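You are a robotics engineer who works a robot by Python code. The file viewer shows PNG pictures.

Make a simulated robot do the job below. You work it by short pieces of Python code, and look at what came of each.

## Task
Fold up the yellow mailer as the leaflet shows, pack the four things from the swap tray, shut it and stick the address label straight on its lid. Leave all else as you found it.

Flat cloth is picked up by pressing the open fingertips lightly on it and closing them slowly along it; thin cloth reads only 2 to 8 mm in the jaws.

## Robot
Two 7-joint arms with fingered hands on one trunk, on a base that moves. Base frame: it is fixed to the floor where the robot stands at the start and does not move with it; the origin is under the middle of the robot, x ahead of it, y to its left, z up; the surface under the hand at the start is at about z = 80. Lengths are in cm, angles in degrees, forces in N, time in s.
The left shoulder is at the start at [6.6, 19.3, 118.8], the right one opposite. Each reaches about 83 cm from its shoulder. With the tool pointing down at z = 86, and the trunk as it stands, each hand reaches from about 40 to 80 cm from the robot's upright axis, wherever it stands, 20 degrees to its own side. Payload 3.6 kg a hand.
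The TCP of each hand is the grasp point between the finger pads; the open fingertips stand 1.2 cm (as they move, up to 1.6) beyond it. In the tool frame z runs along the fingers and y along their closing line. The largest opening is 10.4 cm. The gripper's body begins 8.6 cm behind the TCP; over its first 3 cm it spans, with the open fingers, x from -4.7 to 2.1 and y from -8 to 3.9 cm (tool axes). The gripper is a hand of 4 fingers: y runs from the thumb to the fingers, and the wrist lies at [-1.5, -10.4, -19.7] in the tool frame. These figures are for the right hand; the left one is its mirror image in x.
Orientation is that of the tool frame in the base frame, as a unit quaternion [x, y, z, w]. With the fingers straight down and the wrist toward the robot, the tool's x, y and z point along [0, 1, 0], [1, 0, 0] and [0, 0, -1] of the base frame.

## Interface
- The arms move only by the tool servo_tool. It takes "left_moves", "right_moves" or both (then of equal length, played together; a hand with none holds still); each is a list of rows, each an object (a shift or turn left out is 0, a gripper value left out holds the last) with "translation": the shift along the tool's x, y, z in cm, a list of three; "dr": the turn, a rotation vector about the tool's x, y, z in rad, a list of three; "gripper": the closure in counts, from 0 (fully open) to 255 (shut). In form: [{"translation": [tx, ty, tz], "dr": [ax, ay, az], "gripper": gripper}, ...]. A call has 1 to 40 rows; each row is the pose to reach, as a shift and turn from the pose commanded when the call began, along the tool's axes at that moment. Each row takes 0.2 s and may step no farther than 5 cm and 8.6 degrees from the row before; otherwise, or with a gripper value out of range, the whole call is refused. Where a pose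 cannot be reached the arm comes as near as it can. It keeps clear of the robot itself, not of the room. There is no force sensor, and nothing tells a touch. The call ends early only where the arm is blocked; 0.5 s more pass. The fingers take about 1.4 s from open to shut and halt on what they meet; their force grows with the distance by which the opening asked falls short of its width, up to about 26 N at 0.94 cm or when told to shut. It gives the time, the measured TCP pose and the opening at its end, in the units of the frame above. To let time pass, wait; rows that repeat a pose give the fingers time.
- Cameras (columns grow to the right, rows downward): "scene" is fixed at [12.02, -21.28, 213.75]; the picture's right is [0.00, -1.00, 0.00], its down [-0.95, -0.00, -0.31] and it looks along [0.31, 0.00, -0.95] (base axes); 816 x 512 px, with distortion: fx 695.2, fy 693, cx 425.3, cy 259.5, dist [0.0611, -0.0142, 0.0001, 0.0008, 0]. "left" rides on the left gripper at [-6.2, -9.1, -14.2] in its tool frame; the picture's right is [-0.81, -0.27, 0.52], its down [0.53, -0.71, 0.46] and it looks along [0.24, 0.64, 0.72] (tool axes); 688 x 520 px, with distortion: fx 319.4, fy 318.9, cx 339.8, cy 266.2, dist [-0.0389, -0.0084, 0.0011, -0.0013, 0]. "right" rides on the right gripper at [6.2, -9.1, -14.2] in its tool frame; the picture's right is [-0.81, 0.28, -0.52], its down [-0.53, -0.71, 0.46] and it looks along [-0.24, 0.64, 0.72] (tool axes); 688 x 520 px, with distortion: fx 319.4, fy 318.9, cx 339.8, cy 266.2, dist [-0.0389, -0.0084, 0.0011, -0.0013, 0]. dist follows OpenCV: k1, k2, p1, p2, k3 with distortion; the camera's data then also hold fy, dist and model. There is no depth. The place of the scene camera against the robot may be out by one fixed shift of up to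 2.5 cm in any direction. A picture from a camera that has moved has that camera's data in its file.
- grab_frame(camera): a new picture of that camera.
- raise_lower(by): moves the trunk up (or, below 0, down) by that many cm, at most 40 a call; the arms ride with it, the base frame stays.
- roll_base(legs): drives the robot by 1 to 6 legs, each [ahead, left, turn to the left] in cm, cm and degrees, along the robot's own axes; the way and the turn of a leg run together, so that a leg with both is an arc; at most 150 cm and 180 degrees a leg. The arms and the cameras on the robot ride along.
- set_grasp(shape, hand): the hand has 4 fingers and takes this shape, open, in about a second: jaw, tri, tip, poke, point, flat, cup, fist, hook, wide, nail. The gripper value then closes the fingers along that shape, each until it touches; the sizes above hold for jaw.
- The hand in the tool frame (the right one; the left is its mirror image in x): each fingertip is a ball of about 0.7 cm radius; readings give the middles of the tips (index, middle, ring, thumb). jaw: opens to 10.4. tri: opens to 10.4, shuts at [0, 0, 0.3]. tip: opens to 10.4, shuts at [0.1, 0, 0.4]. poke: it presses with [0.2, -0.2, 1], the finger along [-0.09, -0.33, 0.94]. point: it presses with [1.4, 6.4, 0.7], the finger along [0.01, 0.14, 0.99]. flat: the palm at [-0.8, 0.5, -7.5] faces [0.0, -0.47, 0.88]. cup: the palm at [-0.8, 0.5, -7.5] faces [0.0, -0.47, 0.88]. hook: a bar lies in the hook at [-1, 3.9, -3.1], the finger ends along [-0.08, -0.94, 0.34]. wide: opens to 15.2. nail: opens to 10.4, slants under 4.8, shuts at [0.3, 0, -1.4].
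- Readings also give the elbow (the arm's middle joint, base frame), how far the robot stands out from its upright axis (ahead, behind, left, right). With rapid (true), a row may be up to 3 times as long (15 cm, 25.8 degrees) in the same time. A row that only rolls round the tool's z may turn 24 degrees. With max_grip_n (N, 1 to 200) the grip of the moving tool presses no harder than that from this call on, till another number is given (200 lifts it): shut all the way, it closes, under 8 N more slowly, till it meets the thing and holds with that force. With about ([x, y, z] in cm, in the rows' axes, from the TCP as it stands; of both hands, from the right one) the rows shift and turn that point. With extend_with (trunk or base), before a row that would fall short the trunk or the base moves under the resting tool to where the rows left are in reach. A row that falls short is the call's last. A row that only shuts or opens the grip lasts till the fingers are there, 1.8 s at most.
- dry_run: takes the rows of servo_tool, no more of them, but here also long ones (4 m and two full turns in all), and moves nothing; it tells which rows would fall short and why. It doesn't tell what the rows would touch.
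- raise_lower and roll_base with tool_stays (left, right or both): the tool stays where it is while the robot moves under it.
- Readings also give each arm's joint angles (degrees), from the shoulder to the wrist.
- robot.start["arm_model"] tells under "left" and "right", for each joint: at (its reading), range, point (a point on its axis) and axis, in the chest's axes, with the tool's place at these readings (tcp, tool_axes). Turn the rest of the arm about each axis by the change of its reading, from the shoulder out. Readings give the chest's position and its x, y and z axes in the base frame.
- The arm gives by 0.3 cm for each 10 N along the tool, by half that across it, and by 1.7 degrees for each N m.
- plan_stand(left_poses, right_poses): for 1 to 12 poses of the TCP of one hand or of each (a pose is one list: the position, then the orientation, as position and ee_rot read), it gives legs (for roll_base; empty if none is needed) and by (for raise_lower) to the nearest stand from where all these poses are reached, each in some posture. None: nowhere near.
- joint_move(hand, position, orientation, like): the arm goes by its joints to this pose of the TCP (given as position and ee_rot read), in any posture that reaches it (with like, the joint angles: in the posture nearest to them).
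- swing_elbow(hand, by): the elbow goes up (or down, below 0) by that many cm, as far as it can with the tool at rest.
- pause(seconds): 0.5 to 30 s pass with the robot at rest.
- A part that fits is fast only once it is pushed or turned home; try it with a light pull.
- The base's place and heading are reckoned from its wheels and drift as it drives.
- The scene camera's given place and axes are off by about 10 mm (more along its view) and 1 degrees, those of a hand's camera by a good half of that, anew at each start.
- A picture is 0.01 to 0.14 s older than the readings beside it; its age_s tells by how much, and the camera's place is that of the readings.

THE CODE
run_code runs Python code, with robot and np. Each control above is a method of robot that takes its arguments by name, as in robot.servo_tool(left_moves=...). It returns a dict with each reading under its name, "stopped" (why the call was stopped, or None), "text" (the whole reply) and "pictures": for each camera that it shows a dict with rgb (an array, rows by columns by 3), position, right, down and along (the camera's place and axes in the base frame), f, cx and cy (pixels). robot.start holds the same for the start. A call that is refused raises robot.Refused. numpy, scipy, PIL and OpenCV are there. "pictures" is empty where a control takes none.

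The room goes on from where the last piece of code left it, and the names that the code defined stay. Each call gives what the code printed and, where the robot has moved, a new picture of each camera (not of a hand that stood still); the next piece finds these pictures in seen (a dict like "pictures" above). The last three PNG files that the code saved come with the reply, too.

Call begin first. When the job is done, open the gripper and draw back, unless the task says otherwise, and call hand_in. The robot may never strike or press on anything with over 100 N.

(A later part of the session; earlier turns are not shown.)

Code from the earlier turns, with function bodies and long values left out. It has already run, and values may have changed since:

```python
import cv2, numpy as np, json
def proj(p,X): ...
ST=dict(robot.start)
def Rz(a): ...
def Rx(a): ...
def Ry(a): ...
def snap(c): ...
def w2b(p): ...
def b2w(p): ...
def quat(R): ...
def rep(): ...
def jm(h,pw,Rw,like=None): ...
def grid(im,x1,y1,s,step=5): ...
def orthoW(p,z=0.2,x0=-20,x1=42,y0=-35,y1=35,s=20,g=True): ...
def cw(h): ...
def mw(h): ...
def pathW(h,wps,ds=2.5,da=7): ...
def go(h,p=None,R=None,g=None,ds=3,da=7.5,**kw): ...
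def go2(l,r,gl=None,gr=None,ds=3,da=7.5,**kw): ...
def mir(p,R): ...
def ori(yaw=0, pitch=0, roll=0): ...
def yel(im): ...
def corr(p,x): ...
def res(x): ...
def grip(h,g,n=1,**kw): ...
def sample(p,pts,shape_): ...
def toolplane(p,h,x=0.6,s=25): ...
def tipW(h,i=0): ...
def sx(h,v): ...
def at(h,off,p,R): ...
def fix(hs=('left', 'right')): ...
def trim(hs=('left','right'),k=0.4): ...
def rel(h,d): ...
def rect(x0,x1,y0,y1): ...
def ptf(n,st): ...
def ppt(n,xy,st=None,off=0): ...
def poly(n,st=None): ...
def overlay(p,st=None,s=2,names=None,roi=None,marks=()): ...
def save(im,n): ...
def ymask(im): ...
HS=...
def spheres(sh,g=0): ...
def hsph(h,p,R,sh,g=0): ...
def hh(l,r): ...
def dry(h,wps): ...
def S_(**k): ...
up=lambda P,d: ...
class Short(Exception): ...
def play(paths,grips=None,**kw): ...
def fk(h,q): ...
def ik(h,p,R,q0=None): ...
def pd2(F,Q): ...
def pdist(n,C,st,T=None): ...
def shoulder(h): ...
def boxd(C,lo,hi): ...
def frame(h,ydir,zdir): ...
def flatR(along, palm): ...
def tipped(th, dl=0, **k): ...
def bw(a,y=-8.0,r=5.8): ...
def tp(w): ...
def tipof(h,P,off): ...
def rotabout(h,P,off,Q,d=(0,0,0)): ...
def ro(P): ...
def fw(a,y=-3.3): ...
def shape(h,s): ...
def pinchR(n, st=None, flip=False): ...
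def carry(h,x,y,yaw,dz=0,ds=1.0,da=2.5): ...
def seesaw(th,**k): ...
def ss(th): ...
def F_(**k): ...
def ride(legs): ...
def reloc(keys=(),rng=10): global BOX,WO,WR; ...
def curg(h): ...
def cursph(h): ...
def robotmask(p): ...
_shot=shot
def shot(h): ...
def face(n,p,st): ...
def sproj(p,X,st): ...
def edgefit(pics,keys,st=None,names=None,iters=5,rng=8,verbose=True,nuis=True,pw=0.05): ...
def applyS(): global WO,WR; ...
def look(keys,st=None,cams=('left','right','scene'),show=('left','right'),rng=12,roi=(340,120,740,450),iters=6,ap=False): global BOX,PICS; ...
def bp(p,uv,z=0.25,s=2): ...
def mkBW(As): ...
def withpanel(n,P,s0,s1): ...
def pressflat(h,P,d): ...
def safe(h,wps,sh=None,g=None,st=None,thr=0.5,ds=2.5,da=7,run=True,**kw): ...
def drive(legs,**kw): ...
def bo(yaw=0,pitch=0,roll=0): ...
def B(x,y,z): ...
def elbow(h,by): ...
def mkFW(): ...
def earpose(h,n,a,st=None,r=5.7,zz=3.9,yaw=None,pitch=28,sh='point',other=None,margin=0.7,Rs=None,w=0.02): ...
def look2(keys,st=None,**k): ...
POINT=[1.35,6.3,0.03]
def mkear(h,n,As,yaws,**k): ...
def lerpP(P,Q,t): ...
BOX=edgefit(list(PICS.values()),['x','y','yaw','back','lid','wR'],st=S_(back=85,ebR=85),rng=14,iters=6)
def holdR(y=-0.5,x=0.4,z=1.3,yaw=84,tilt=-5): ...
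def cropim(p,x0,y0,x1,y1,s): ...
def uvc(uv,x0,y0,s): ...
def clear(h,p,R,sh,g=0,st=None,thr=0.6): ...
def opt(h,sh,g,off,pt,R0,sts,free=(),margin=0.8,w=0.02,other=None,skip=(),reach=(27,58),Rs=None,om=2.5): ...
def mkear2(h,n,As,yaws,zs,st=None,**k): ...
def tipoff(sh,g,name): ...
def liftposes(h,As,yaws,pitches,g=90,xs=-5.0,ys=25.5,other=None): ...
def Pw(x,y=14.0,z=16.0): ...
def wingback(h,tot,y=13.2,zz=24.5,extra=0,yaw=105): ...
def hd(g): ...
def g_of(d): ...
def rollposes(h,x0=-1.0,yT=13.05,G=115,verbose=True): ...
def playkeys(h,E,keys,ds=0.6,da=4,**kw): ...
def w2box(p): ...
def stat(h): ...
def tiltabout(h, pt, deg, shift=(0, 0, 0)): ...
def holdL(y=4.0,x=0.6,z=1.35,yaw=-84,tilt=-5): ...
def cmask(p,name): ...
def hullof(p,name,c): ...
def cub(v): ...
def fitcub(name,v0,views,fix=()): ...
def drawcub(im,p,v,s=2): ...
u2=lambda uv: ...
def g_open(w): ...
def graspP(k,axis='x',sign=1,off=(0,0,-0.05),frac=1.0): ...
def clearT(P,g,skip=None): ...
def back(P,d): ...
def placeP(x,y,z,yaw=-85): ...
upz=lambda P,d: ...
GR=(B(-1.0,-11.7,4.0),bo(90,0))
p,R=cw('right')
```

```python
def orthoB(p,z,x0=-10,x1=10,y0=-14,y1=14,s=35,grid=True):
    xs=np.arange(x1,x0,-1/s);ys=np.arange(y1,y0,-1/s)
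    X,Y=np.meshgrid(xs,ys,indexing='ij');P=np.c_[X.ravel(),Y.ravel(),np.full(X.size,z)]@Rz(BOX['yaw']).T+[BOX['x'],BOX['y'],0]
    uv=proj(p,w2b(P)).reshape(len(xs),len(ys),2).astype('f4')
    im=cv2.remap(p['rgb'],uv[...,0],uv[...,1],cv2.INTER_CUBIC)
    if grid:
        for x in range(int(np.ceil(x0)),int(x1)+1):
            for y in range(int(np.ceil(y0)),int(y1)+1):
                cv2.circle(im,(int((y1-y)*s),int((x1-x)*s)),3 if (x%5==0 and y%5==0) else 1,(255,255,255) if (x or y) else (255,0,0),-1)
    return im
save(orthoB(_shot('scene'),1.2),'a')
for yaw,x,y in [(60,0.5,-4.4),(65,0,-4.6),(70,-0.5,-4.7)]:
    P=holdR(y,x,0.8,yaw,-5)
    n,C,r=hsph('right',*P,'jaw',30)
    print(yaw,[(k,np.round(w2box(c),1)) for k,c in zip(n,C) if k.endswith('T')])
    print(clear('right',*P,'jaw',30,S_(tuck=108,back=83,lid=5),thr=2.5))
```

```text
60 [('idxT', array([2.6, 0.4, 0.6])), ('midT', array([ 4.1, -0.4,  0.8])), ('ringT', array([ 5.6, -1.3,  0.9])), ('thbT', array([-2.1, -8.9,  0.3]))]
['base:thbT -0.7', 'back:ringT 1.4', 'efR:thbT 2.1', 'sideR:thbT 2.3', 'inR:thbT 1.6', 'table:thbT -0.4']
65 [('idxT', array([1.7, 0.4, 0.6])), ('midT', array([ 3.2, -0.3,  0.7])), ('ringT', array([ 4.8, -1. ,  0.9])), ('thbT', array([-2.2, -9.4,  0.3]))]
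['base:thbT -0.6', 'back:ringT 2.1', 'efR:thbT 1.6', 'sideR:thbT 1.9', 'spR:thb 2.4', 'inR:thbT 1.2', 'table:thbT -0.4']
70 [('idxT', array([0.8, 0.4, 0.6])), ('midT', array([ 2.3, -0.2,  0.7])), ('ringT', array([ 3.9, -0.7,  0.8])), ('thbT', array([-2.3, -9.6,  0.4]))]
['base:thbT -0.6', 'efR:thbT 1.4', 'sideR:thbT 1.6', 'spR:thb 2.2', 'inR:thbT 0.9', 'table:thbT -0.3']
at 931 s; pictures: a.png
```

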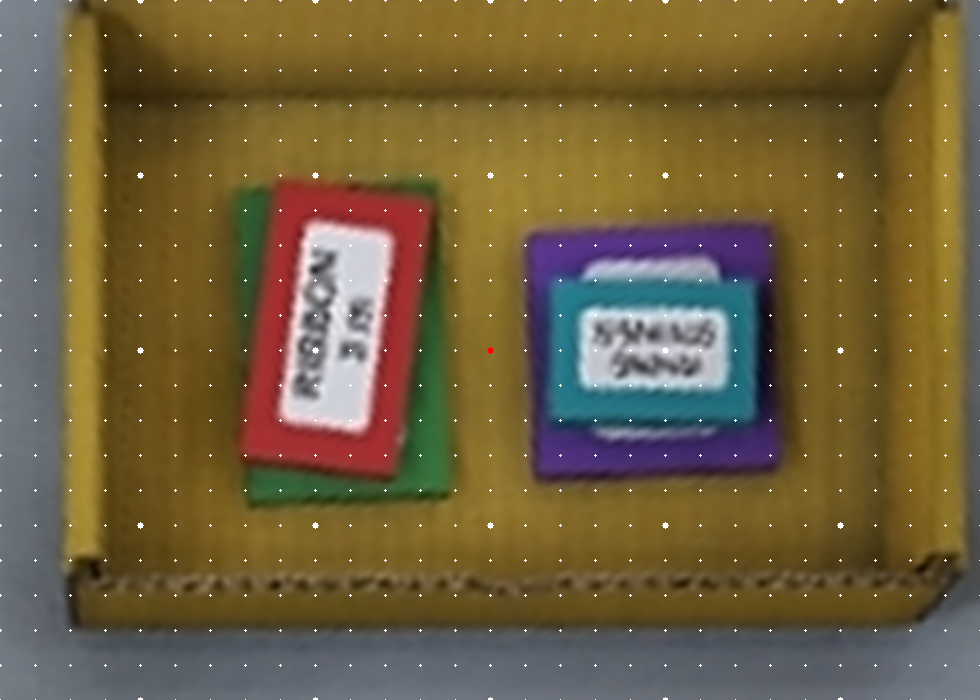

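```python
HR=holdR(-4.65,0.8,1.35,62,-2)
n,C,r=hsph('right',*HR,'jaw',22)
print([(k,np.round(w2box(c),2)) for k,c in zip(n,C) if k.endswith('T')])
print(clear('right',*HR,'jaw',22,S_(tuck=108,back=83,lid=5),thr=2.5))
print(ST['left_fingertips'], POINT)
OTH=(n,C,r)
FD=np.array([0.01,0.14,0.99]);FD/=np.linalg.norm(FD)
def tuckpose(phi,y=5.0,yaw=-25,pitch=65,L=6.5,beyond=1.8,pen=0.2,st0=None,rf=0.75):
    st=dict(st0 or S_(back=83,lid=2.5));st['tuck']=phi
    R=bo(yaw,pitch);f=R@sx('left',FD)
    E=ppt('tuck',(29.9+L,y),st);ey=Rz(BOX['yaw'])@[0,1.,0]
    nrm=np.cross(f,ey);nrm/=np.linalg.norm(nrm);nrm*=np.sign(nrm[2])
    tip=E+nrm*(rf+0.1-pen)+f*beyond
    Rt,tt=ptf('tuck',st);loc=(tip-tt)@Rt
    # tip must stay on the outer side
    d=-loc[2]
    if d<0.82-pen: tip=tip-Rt[:,2]*(0.82-pen-d)
    return at('left',POINT,tip,R),st,d
for phi,pt in [(0,68),(15,68),(30,68),(45,66),(60,62),(75,55),(90,48),(105,40)]:
    P,st,d=tuckpose(phi,pitch=pt)
    n1,C1,r1=hsph('left',*P,'point')
    dh=(np.linalg.norm(C1[:,None]-C[None],axis=2)-r1[:,None]-r[None]).min()
    wr=C1[n1.index('wrist')]
    print(phi,np.round(w2box(P[0]+P[1]@sx('left',POINT)),1),'d',round(d,2),'hands',round(dh,1),'reach',round(np.linalg.norm(wr-shoulder('left')),1),np.round(wr),clear('left',*P,'point',0,st,thr=0.8))
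print(shoulder('left'))
```

```text
[('idxT', array([2.82, 0.4 , 1.08])), ('midT', array([ 4.32, -0.4 ,  1.14])), ('ringT', array([ 5.82, -1.19,  1.19])), ('thbT', array([-1.73, -9.43,  1.01]))]
['base:thbT 0.0', 'back:ringT 1.1', 'lid:ring 2.4', 'efR:thbT 1.6', 'ebR:thb 2.5', 'sideR:thbT 1.8', 'spR:thb 2.2', 'inR:thbT 1.2', 'table:thbT 0.3']
[[-1.38, 6.3, 0.02], [0.92, -0.73, -5.81], [2.51, -0.95, -6.16], [-1.79, 3.04, -2.67]] [1.35, 6.3, 0.03]
0 [12.   4.2 29. ] d 1.73 hands 13.6 reach 40.5 [-12.  14.  21.] ['tuck:ring -0.9']
15 [10.3  4.2 28.9] d 1.75 hands 14.4 reach 39.1 [-13.  14.  21.] ['tuck:ring -0.6']
30 [ 8.7  4.2 28.4] d 1.66 hands 14.0 reach 37.9 [-15.  14.  20.] ['tuck:idx -0.6']
45 [ 7.2  4.3 27.4] d 1.42 hands 13.5 reach 36.5 [-17.  15.  20.] ['tuck:idx -0.6']
60 [ 6.1  4.3 26. ] d 0.99 hands 13.0 reach 35.0 [-18.  15.  20.] ['tuck:idx -0.5']
75 [ 5.4  4.3 24.5] d 0.35 hands 12.6 reach 33.2 [-19.  15.  22.] ['tuck:idxT -0.2']
90 [ 5.   4.4 23.3] d -0.35 hands 12.3 reach 31.8 [-20.  15.  24.] ['tuck:ring -0.4']
105 [ 4.7  4.4 22. ] d -1.03 hands 12.0 reach 30.9 [-20.  15.  26.] ['tuck:idxT -0.2']
[-48.24  18.38  38.  ]
at 931 s; pictures: none, as the robot has not moved
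```

```python
print({k:v for k,v in HS.items() if k[0] in('point','poke')})
for yaw in (-12,0):
  for phi,pt in [(0,62),(15,62),(30,62),(45,62),(60,60),(75,52),(90,42),(105,32)]:
    P,st,d=tuckpose(phi,pitch=pt,yaw=yaw,y=4,beyond=1.6)
    n1,C1,r1=hsph('left',*P,'point')
    dh=(np.linalg.norm(C1[:,None]-C[None],axis=2)-r1[:,None]-r[None]).min()
    wr=C1[n1.index('wrist')]
    dd=pdist('tuck',C1,st)-r1
    o={k:round(min(x for x,m in zip(dd,n1) if m.startswith(k)),1) for k in('idx','mid','ring','thb')}
    print(yaw,phi,np.round(w2box(P[0]+P[1]@sx('left',POINT)),1),'d',round(d,2),'hands',round(dh,1),'reach',round(np.linalg.norm(wr-shoulder('left')),1),np.round(wr),o)
```

```text
{('poke', 0): ([(2.1, -3.3), (1.0, -0.9), (0.1, 0.3)], [(3.0, -2.9), (0.6, -3.0), (-0.4, -4.7)], [(0.5, -4.2, -4.8), (0.6, -1.9, -2.5), (0.7, -0.3, -4.1)]), ('point', 0): ([(5.3, -3.9), (6.1, -1.4), (6.3, 0.03)], [(3.0, -2.9), (0.6, -3.0), (-0.4, -4.7)], [(1, -1.6, -4.8), (1.5, 1.1, -2.6), (1.8, 3, -2.7)])}
-12 0 [11.9  3.7 28.8] d 1.68 hands 10.4 reach 37.3 [-15.   9.  23.] {'idx': np.float64(-0.5), 'mid': np.float64(0.7), 'ring': np.float64(0.3), 'thb': np.float64(1.3)}
-12 15 [10.2  3.7 28.8] d 1.68 hands 10.4 reach 35.8 [-17.   9.  23.] {'idx': np.float64(-0.4), 'mid': np.float64(1.1), 'ring': np.float64(0.7), 'thb': np.float64(1.7)}
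-12 30 [ 8.6  3.7 28.2] d 1.56 hands 10.4 reach 34.6 [-19.   9.  23.] {'idx': np.float64(-0.4), 'mid': np.float64(1.3), 'ring': np.float64(1.0), 'thb': np.float64(1.9)}
-12 45 [ 7.2  3.7 27.3] d 1.33 hands 10.5 reach 33.8 [-20.   9.  22.] {'idx': np.float64(-0.4), 'mid': np.float64(1.3), 'ring': np.float64(1.1), 'thb': np.float64(1.9)}
-12 60 [ 6.   3.7 26. ] d 0.96 hands 10.8 reach 32.9 [-21.   9.  21.] {'idx': np.float64(-0.4), 'mid': np.float64(1.3), 'ring': np.float64(1.0), 'thb': np.float64(1.8)}
-12 75 [ 5.4  3.7 24.5] d 0.34 hands 11.8 reach 31.0 [-22.  10.  23.] {'idx': np.float64(-0.2), 'mid': np.float64(0.9), 'ring': np.float64(0.6), 'thb': np.float64(1.5)}
-12 90 [ 4.9  3.7 23.3] d -0.41 hands 11.7 reach 29.4 [-23.  10.  27.] {'idx': np.float64(-0.2), 'mid': np.float64(0.8), 'ring': np.float64(0.5), 'thb': np.float64(1.5)}
-12 105 [ 4.5  3.8 22. ] d -1.07 hands 11.6 reach 28.9 [-22.   9.  30.] {'idx': np.float64(-0.2), 'mid': np.float64(1.8), 'ring': np.float64(1.5), 'thb': np.float64(2.3)}
0 0 [11.9  4.  28.8] d 1.72 hands 6.9 reach 37.5 [-17.   4.  23.] {'idx': np.float64(-0.5), 'mid': np.float64(1.3), 'ring': np.float64(1.3), 'thb': np.float64(1.3)}
0 15 [10.3  4.  28.8] d 1.71 hands 6.8 reach 36.1 [-18.   4.  23.] {'idx': np.float64(-0.4), 'mid': np.float64(1.6), 'ring': np.float64(1.6), 'thb': np.float64(1.7)}
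0 30 [ 8.6  4.  28.2] d 1.59 hands 6.7 reach 35.0 [-20.   4.  23.] {'idx': np.float64(-0.4), 'mid': np.float64(1.8), 'ring': np.float64(1.8), 'thb': np.float64(1.9)}
0 45 [ 7.2  4.  27.3] d 1.35 hands 6.7 reach 34.2 [-21.   5.  22.] {'idx': np.float64(-0.4), 'mid': np.float64(1.8), 'ring': np.float64(1.8), 'thb': np.float64(1.9)}
0 60 [ 6.1  4.  26. ] d 0.98 hands 7.0 reach 33.4 [-23.   5.  21.] {'idx': np.float64(-0.3), 'mid': np.float64(1.7), 'ring': np.float64(1.7), 'thb': np.float64(1.8)}
0 75 [ 5.4  4.  24.5] d 0.35 hands 8.2 reach 31.5 [-24.   5.  23.] {'idx': np.float64(-0.2), 'mid': np.float64(1.4), 'ring': np.float64(1.4), 'thb': np.float64(1.5)}
0 90 [ 5.   4.  23.3] d -0.4 hands 9.9 reach 30.0 [-24.   5.  27.] {'idx': np.float64(-0.2), 'mid': np.float64(1.4), 'ring': np.float64(1.4), 'thb': np.float64(1.5)}
0 105 [ 4.5  4.  22. ] d -1.07 hands 11.0 reach 29.5 [-23.   5.  30.] {'idx': np.float64(-0.2), 'mid': np.float64(2.3), 'ring': np.float64(2.3), 'thb': np.float64(2.3)}
at 931 s; pictures: none, as the robot has not moved
```

```python
safe('right',[upz(HR,11)],g=22)
safe('right',[upz(HR,0.8)],thr=0.3)
go('right',*HR,ds=0.4);stat('right')
go('right',*upz(HR,-0.3),ds=0.4);stat('right')
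go('right',*upz(HR,-0.7),ds=0.4);stat('right')
T0,_,_=tuckpose(0,y=5,yaw=-6,pitch=62,beyond=1.9,pen=-1.8,st0=BOX)
T0b=(T0[0]+[-7,2,1],T0[1])
safe('left',[(np.array([-12,16,22.]),ori(-35,35)),T0b],run=False)
print('ok')
```

```text
w  errbox [-0.08  0.09  0.02] rot [-0.   0.2 -0.1] idx [2.74 0.54 1.03] mid [ 4.27 -0.29  1.13] thb [-1.82 -9.41  1.04]
w  errbox [-0.05  0.1   0.28] rot [ 0.1  0.1 -0.1] idx [2.77 0.55 1.  ] mid [ 4.29 -0.28  1.1 ] thb [-1.84 -9.55  0.94]
w  errbox [-0.26  0.09  0.68] rot [ 0.4 -0.2 -0.1] idx [2.56 0.53 1.04] mid [ 4.09 -0.3   1.15] thb [-2.04 -9.57  0.9 ]
DRY left ['left hand would fall short: row 6, 7, 8, 9 (row 6: joint 4 at its end (1 is at the shoulder); short by 2.4 cm and 5.0 degrees; another posture of the arm reaches the last pose; with extend_with the robot looks for a place from which the rows are in reach)']
Traceback (most recent call last):
  File "code161", line 8, in <module>
    safe('left',[(np.array([-12,16,22.]),ori(-35,35)),T0b],run=False)
    ~~~~^^^^^^^^^^^^^^^^^^^^^^^^^^^^^^^^^^^^^^^^^^^^^^^^^^^^^^^^^^^^^
  File "code57", line 13, in safe
    if 'every row' not in t[0]: print('DRY',h,[l for l in t if 'fingertips at' not in l]);raise Short()
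                                                                                          ^^^^^^^^^^^^^
Short
at 936 s; pictures: scene, right
```

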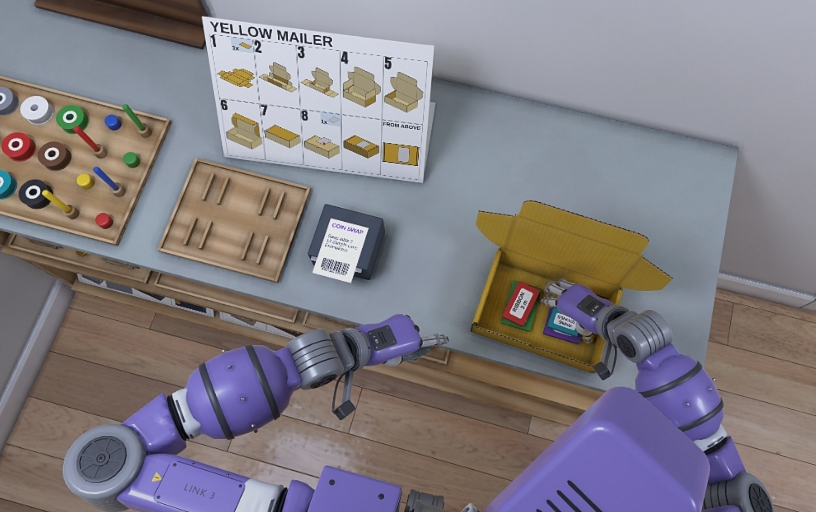

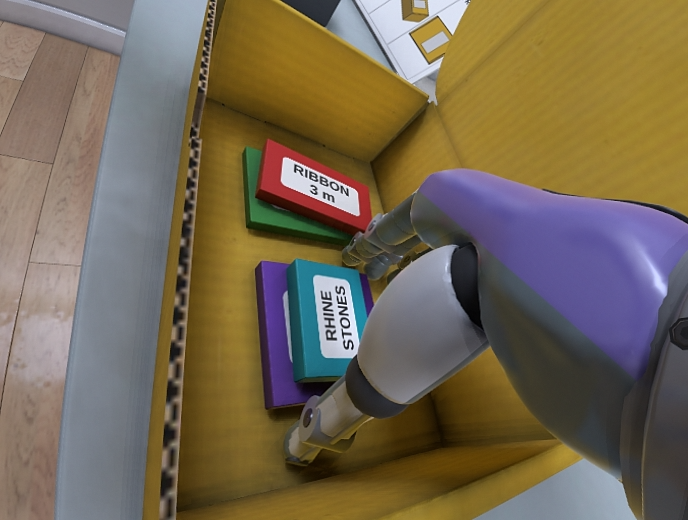

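```python
def reachs(h,wps):
    so=shoulder(h);return [round(float(np.linalg.norm(b2w(p+R@sx(h,[-1.5,-10.4,-19.7]))-so)),0) for p,R in pathW(h,wps,2.5,7)]
print(np.round(cw('left')[1],2))
T0b=(T0[0]+[-3.5,0,0.5],T0[1])
wps=[(np.array([-8,12,19.]),ori(-60,15)),(np.array([-2,6,24.]),ori(-25,45)),T0b,T0]
print(reachs('left',wps))
safe('left',wps,run=False)
print('ok')
```

```text
[[ 0.76  0.64  0.12]
 [ 0.65 -0.75 -0.13]
 [ 0.    0.18 -0.98]]
[26.0, 27.0, 29.0, 31.0, 33.0, 35.0, 34.0, 32.0, 31.0, 30.0, 29.0, 29.0, 29.0, 29.0, 30.0, 32.0, 34.0, 35.0, 37.0]
UNSAFE left [(37, ['tuck:ring -0.1'])] ... (37, ['tuck:ring -0.1'])
Traceback (most recent call last):
  File "code162", line 7, in <module>
    safe('left',wps,run=False)
    ~~~~^^^^^^^^^^^^^^^^^^^^^^
  File "code57", line 11, in safe
    if bad: print('UNSAFE',h,bad[:3],'...',bad[-1]);raise Short()
                                                    ^^^^^^^^^^^^^
Short
at 936 s; pictures: none, as the robot has not moved
```

```python
T00,_,_=tuckpose(0,y=5,yaw=-5,pitch=61,beyond=1.6,pen=0,st0=BOX)
T0=upz(T00,1.5)
T0b=(T0[0]+[-3.5,0,0.3],T0[1])
wps=[(np.array([-8,12,19.]),ori(-60,15)),(np.array([-2,6,24.]),ori(-25,45)),T0b,T0]
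safe('left',wps,thr=0.3)
rep()
look(['x','y','yaw','back'],show=('left','right','scene'))
```

```text
left pW [ 5.2   2.2  24.79] err [-0.    0.03 -0.15] ang 0.2 w 0.0 q [ 70.  32. -60. 118. -34. -59.  75.] elbW [-28.  33.  19.]
right pW [-3.82 -8.26  1.28] err [-0.3   0.08  0.63] ang 0.9 w 9.66 q [ 63.  35. -47. 100.  57. -62. -16.] elbW [-31. -36.  17.]
{'x': -3.84, 'y': -3.47, 'yaw': -4.03, 'back': 85.04, 'sx': -0.29, 'sy': -0.35, 'syaw': 0.04} n 311 med 0.79
at 941 s; pictures: scene, left, a.png, b.png, c.png
```

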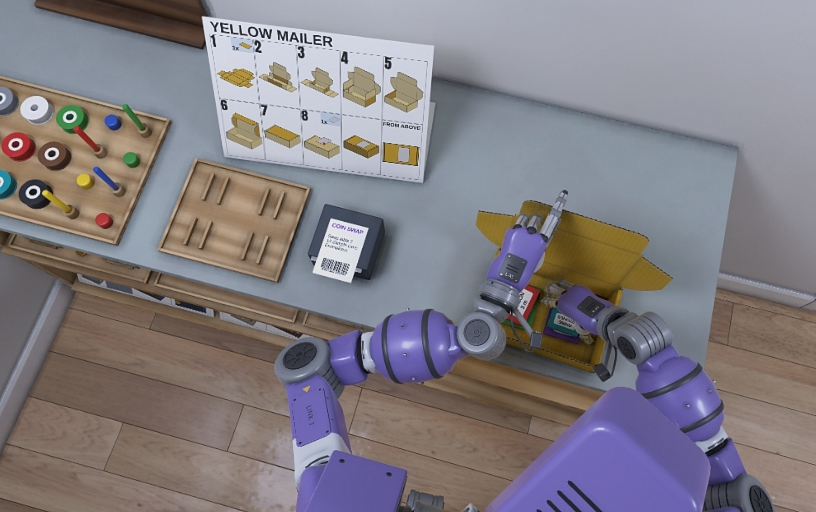

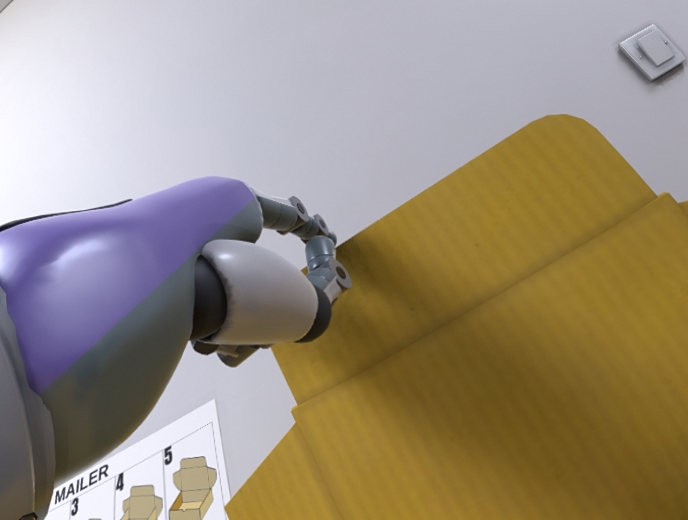

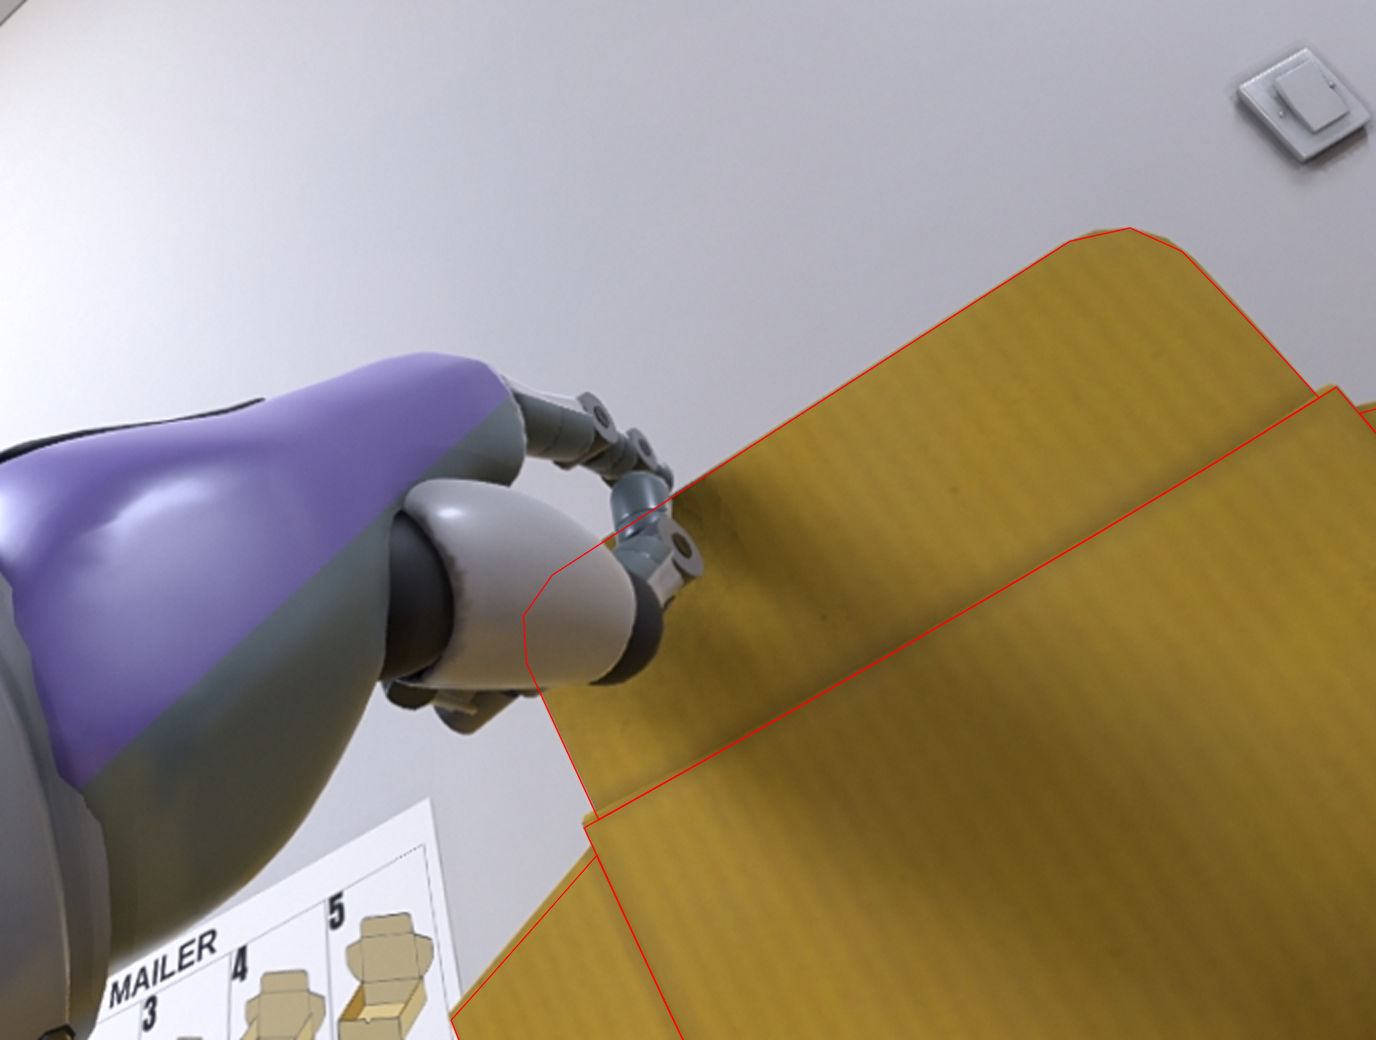

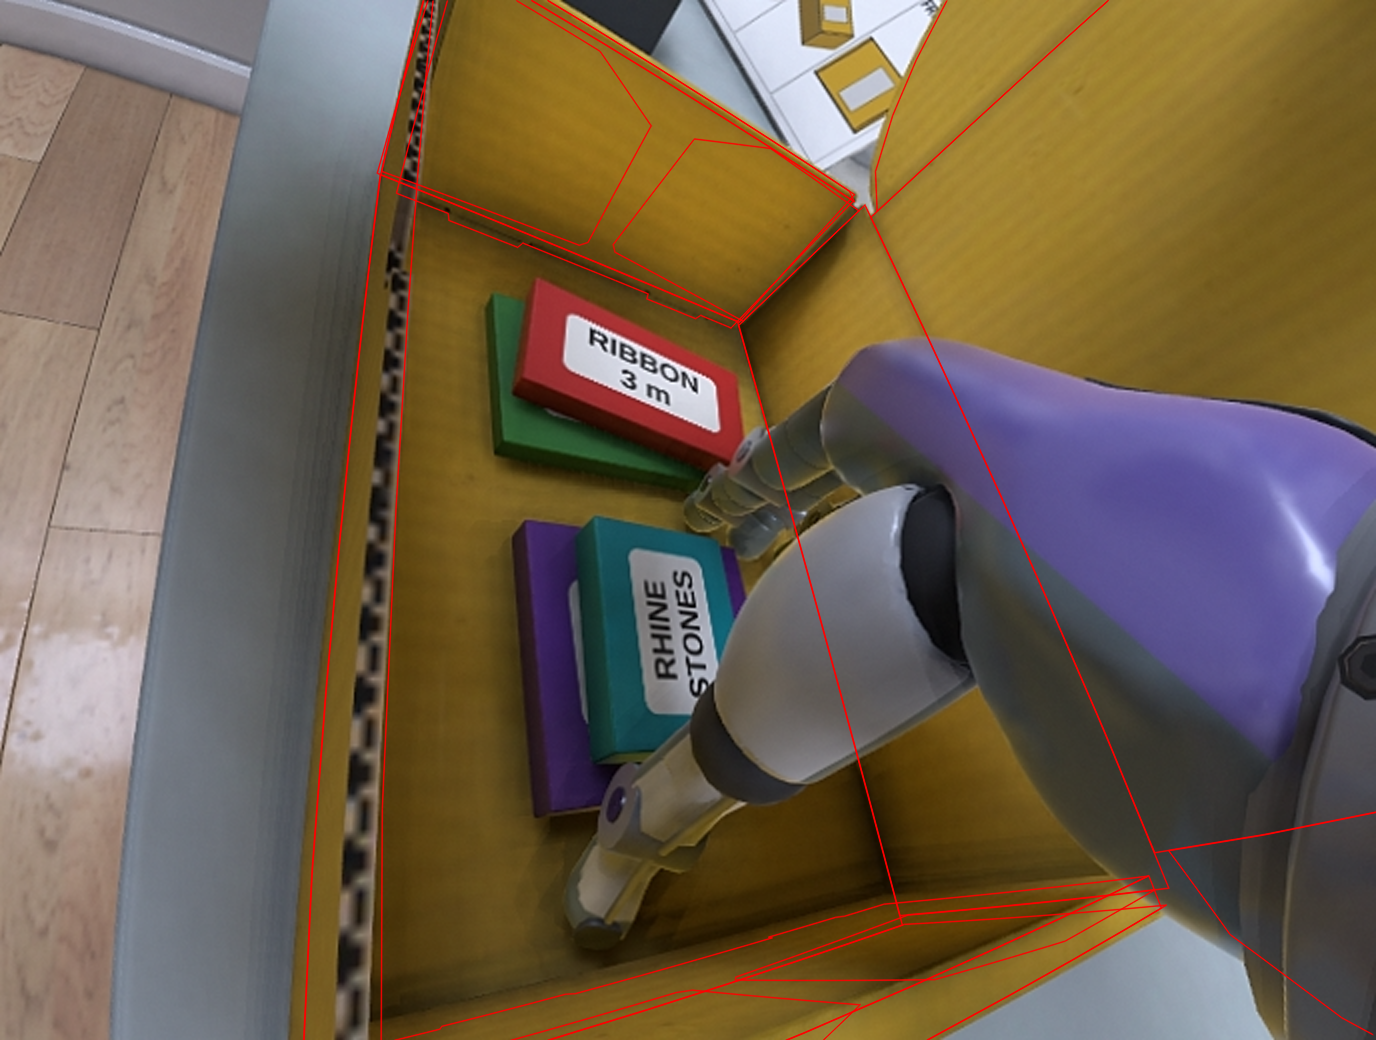

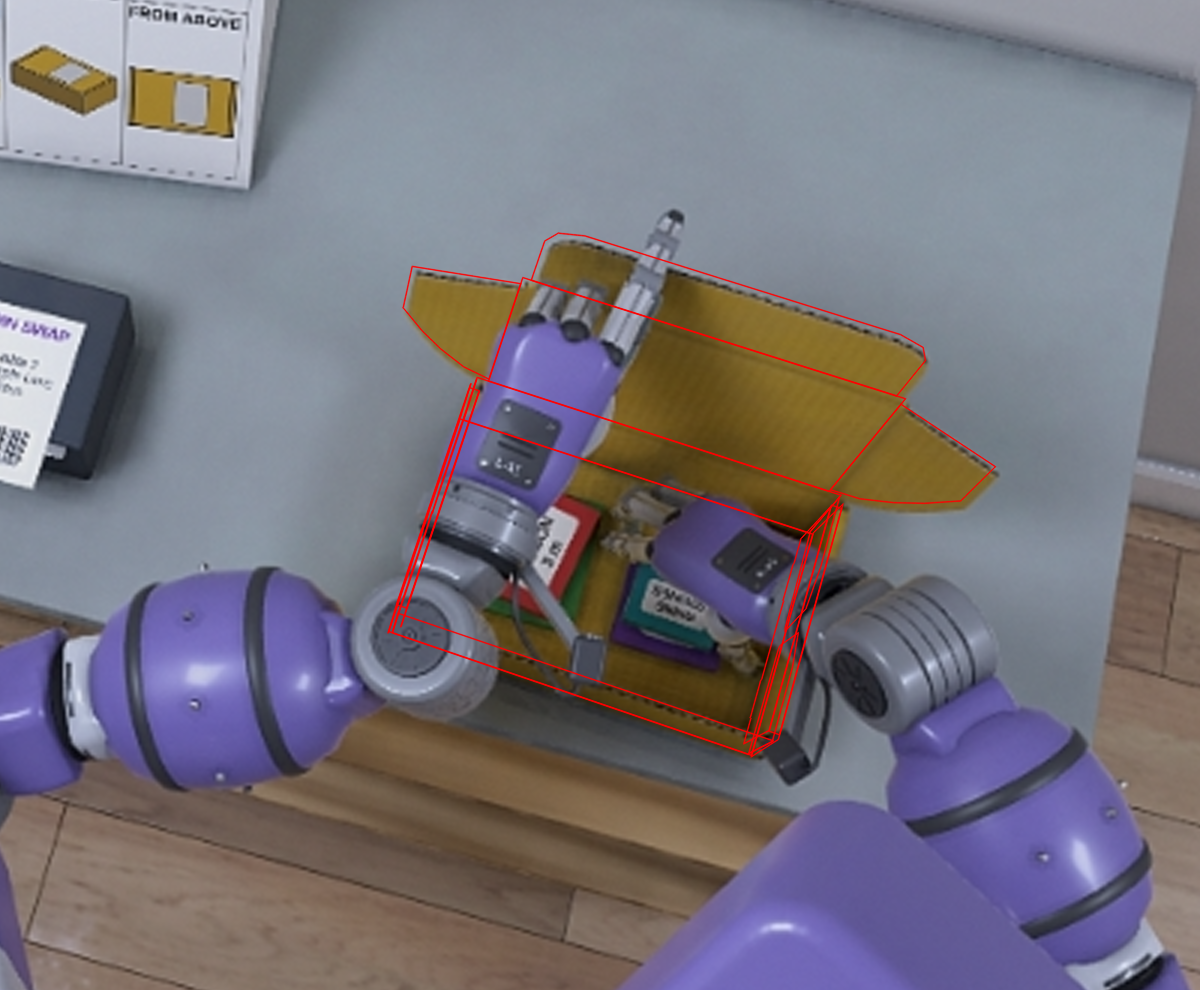

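```python
BOX.update(x=-3.9,y=-3.55,yaw=-4.15,back=85.3)
print([j['range'] for j in robot.start['arm_model']['left']['joints']] if 'joints' in robot.start['arm_model']['left'] else robot.start['arm_model']['left'].keys())
def tarc(phi,pen=0.15,L=6.65):
    pt=np.interp(phi,[0,45,60,75,90,105,120],[61,61,59,52,42,32,22])
    yw=np.interp(phi,[0,30,105],[-5,-10,-14])
    lid=np.interp(phi,[0,30,120],[3.3,3,3])
    return tuckpose(phi,y=5,yaw=yw,pitch=pt,beyond=1.6,pen=pen,L=L,st0=S_(back=82,lid=lid))[0]
print(dry('left',[tarc(p) for p in range(0,116,5)]))
T00,_,_=tuckpose(0,y=5,yaw=-5,pitch=61,beyond=1.6,pen=0,L=6.65,st0=BOX)
for dz in (0.8,0.4,0.2,0.0,-0.2):
    go('left',*upz(T00,dz),ds=0.4);print(dz,end=' ');stat('left');print(ST['left_fingertips'][0])
```

```text
dict_keys(['at', 'range', 'point', 'axis', 'slides', 'tcp', 'tool_axes'])
['every row is in reach']
0.8 w  errbox [ 0.08 -0.   -0.14] rot [0.1 0.1 0.1] idx [11.9   4.81 29.83] mid [ 3.61  7.84 26.53] thb [ 7.94  4.74 28.29]
[-1.38, 6.3, 0.02]
0.4 w  errbox [ 0.07 -0.05 -0.27] rot [0.1 0.1 0.1] idx [11.88  4.77 29.3 ] mid [ 3.59  7.79 26.  ] thb [ 7.92  4.7  27.76]
[-1.38, 6.3, 0.02]
0.2 w  errbox [ 0.03  0.03 -0.15] rot [0.1 0.1 0.1] idx [11.84  4.85 29.22] mid [ 3.56  7.87 25.92] thb [ 7.88  4.78 27.68]
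[-1.38, 6.3, 0.02]
0.0 w  errbox [ 0.07  0.03 -0.16] rot [0.1 0.1 0.1] idx [11.89  4.84 29.01] mid [ 3.6   7.87 25.71] thb [ 7.93  4.77 27.47]
[-1.38, 6.3, 0.02]
-0.2 w  errbox [ 0.07  0.01 -0.19] rot [-0.  -0.1  0.1] idx [11.83  4.85 28.88] mid [ 3.59  7.86 25.46] thb [ 7.91  4.77 27.24]
[-1.38, 6.36, -0.05]
at 945 s; pictures: scene, left
```

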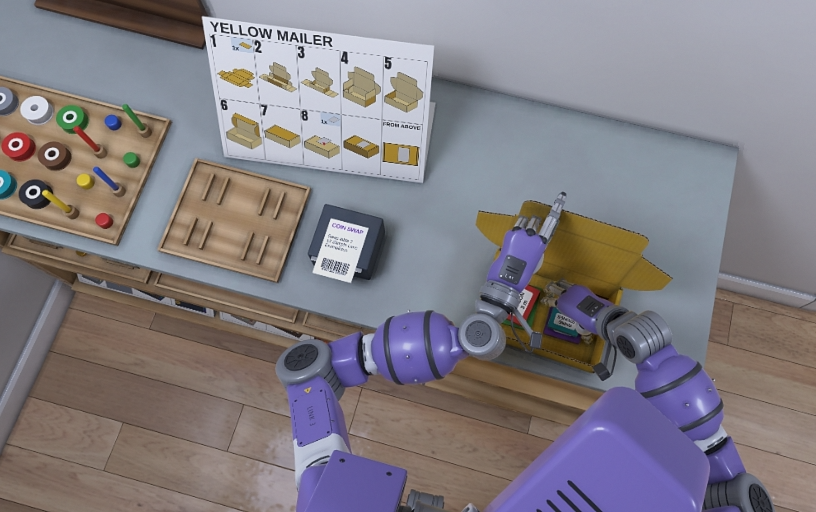

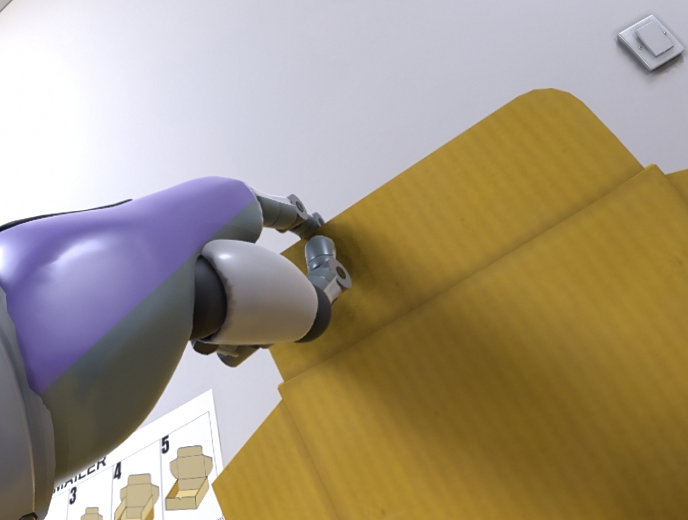

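```python
go('left',*upz(T00,-0.45),ds=0.4);stat('left');print(ST['left_fingertips'][0])
for ph in (8,16,24,32):
    go('left',*tarc(ph,0.45),ds=0.4);print(ph,end=' ');stat('left');print(ST['left_fingertips'][0])
B0=dict(BOX)
look(['tuck','lid'],st=S_(back=83,lid=4,tuck=25),show=('left','right','scene'),rng=25)
```

```text
w  errbox [0.03 0.1  0.02] rot [ 0.  -0.   0.1] idx [11.79  4.93 28.97] mid [ 3.55  7.95 25.43] thb [ 7.87  4.86 27.2 ]
[-1.39, 6.47, -0.12]
8 w  errbox [ 0.02 -0.09  0.2 ] rot [-0.4 -0.2 -0.1] idx [11.1   4.73 29.16] mid [ 2.96  7.94 25.56] thb [ 7.19  4.75 27.38]
[-1.39, 6.47, -0.12]
16 w  errbox [-0.21 -0.05  0.29] rot [-0.5 -0.6  0.3] idx [ 9.95  4.71 29.02] mid [ 1.89  8.11 25.51] thb [ 6.05  4.85 27.35]
[-1.44, 6.35, -0.04]
24 w  errbox [-0.01  0.01  0.35] rot [-0.2 -0.7  0.2] idx [ 9.23  4.77 28.87] mid [ 1.3   8.31 25.32] thb [ 5.38  4.94 27.15]
[-1.37, 6.37, -0.11]
32 w  errbox [0.04 0.   0.77] rot [-0.6 -1.1 -0. ] idx [ 8.46  4.74 29.04] mid [ 0.58  8.48 25.32] thb [ 4.56  5.02 27.21]
[-1.39, 6.47, -0.08]
{'tuck': 22.72, 'lid': 5.97, 'sx': -0.01, 'sy': -0.69, 'syaw': 0.24} n 344 med 1.29
at 950 s; pictures: scene, right, left, a.png, b.png, c.png
```

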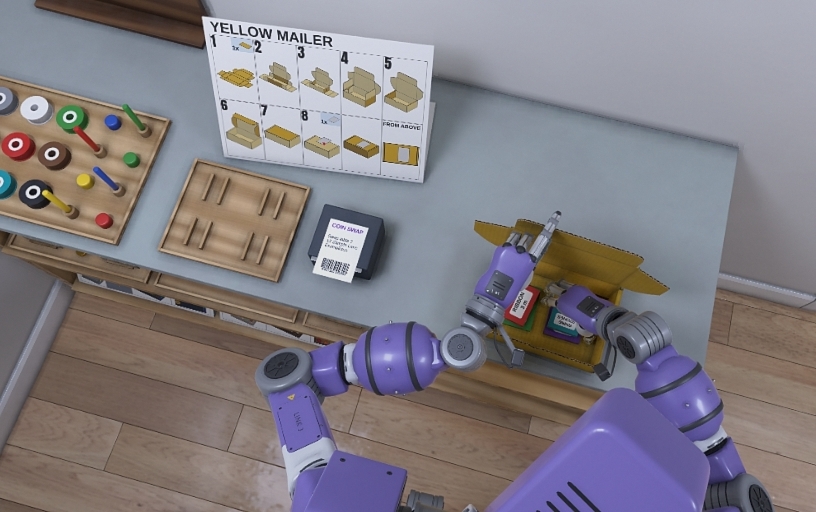

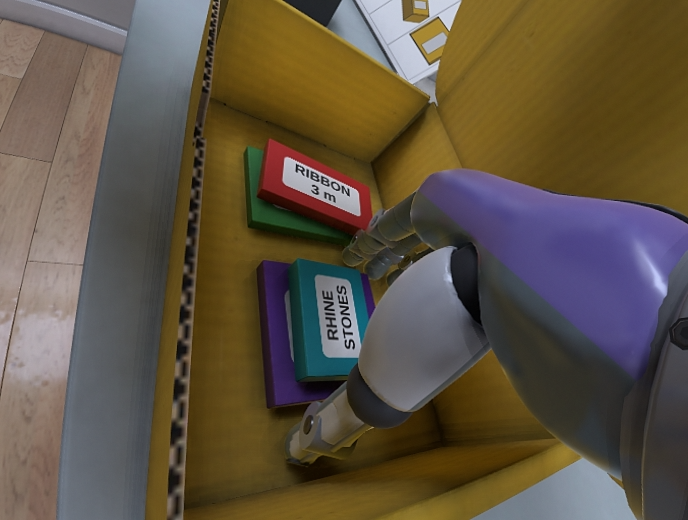

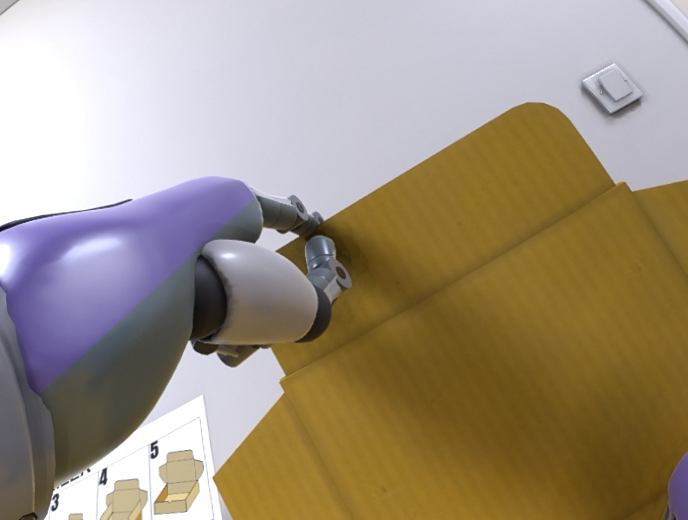

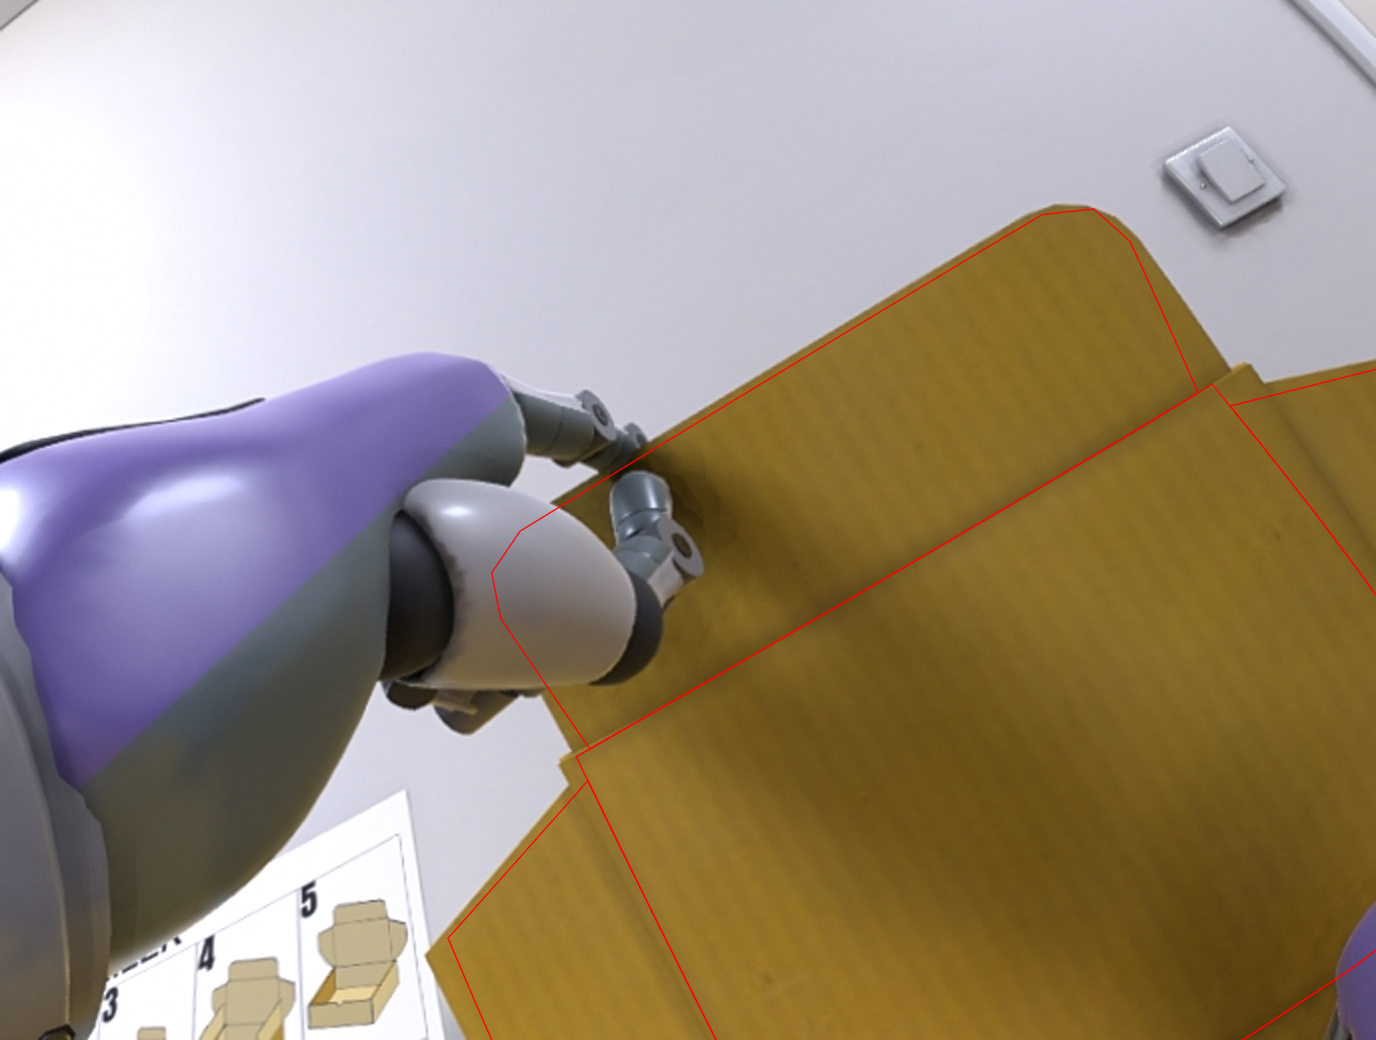

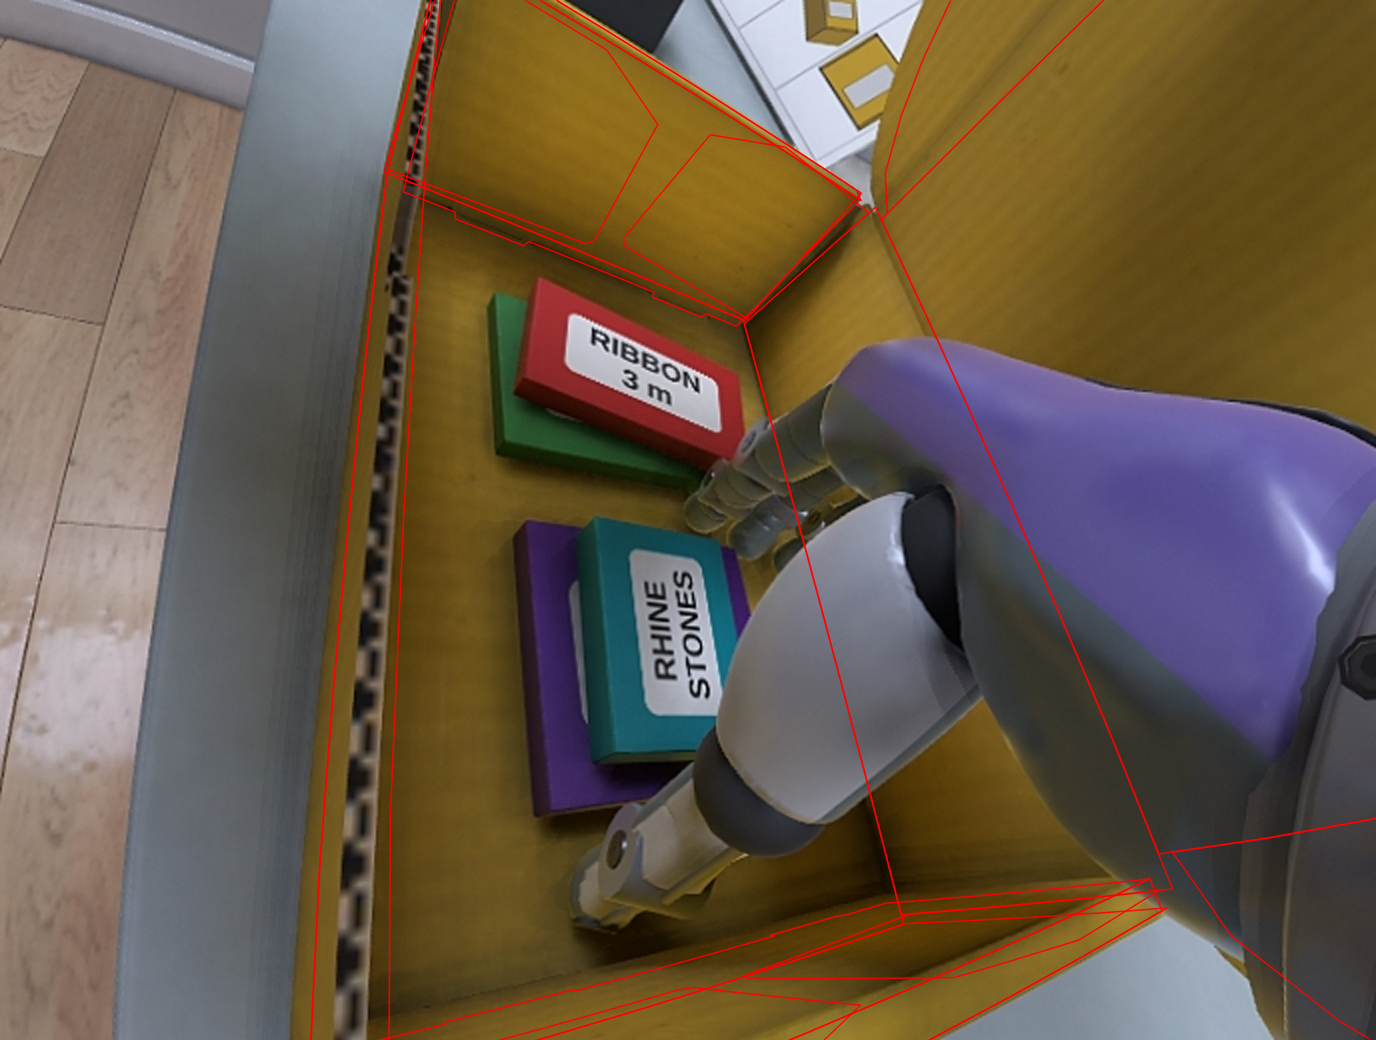

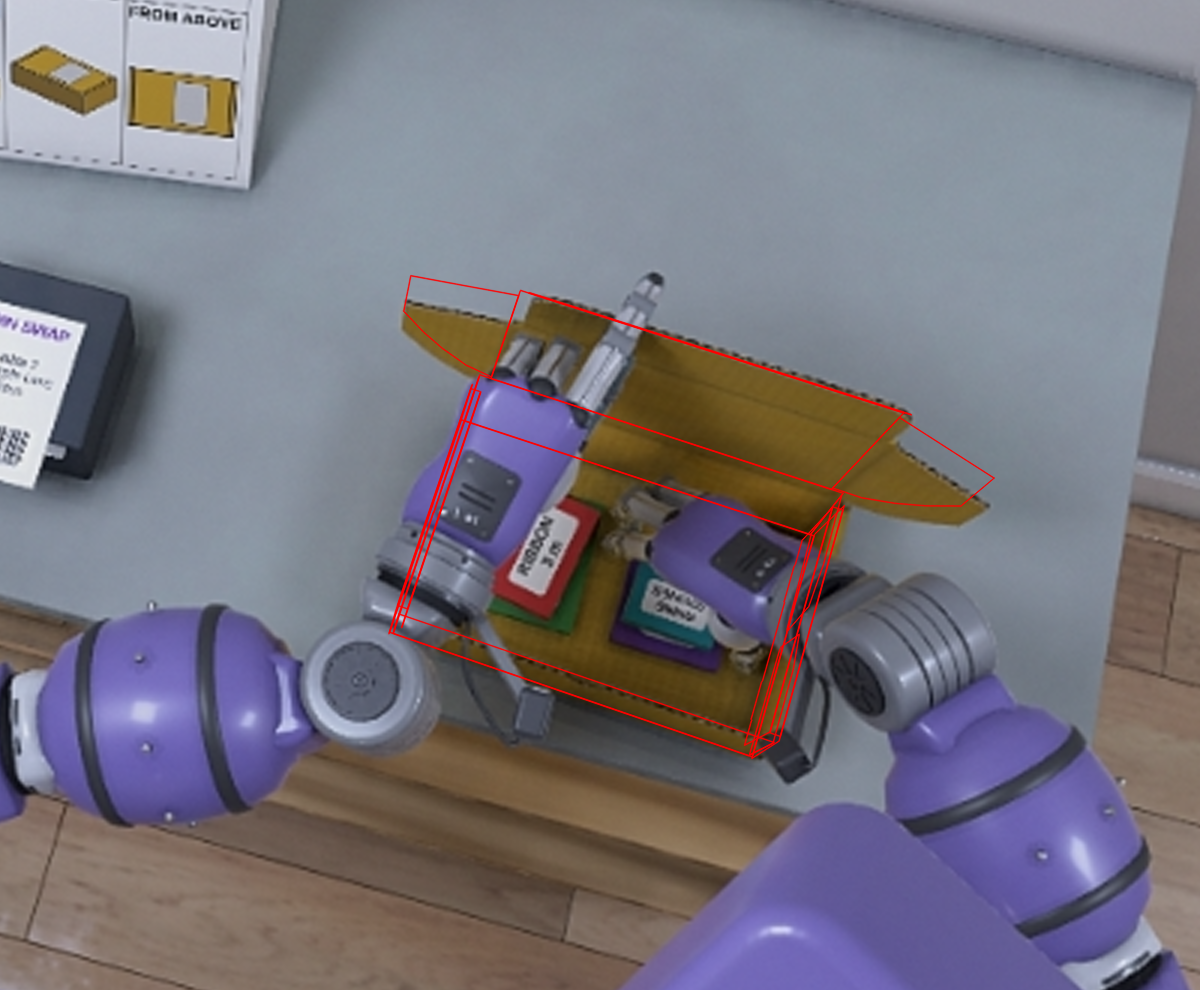

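```python
BOX=dict(B0)
stat('right');print(ST['right_fingertips'])
p,R=cw('left');go('left',p+[0,0,0.7],R,ds=0.4);stat('left');print(ST['left_fingertips'][0])
look(['tuck','lid'],st=S_(back=86,lid=10,tuck=0),show=('left','scene'),rng=20)
```

```text
w  errbox [-0.33 -0.    0.7 ] rot [ 0.1 -0.7 -0.1] idx [2.44 0.25 1.06] mid [ 4.06 -0.49  1.1 ] thb [-2.19 -9.79  1.09]
[[0.58, 5.38, 0.4], [-1.2, 5.49, 0.43], [-2.84, 5.48, 0.08], [-0.1, -5.66, 0.13]]
w  errbox [-0.04  0.03  0.56] rot [-0.4 -0.8 -0.1] idx [ 8.32  4.76 28.84] mid [ 0.51  8.5  25.85] thb [ 4.5   5.04 27.71]
[-1.39, 5.83, 0.15]
{'tuck': 6.05, 'lid': 6.6, 'sx': -0.3, 'sy': -0.39, 'syaw': 0.44} n 296 med 1.11
at 951 s; pictures: scene, left, a.png, b.png
```

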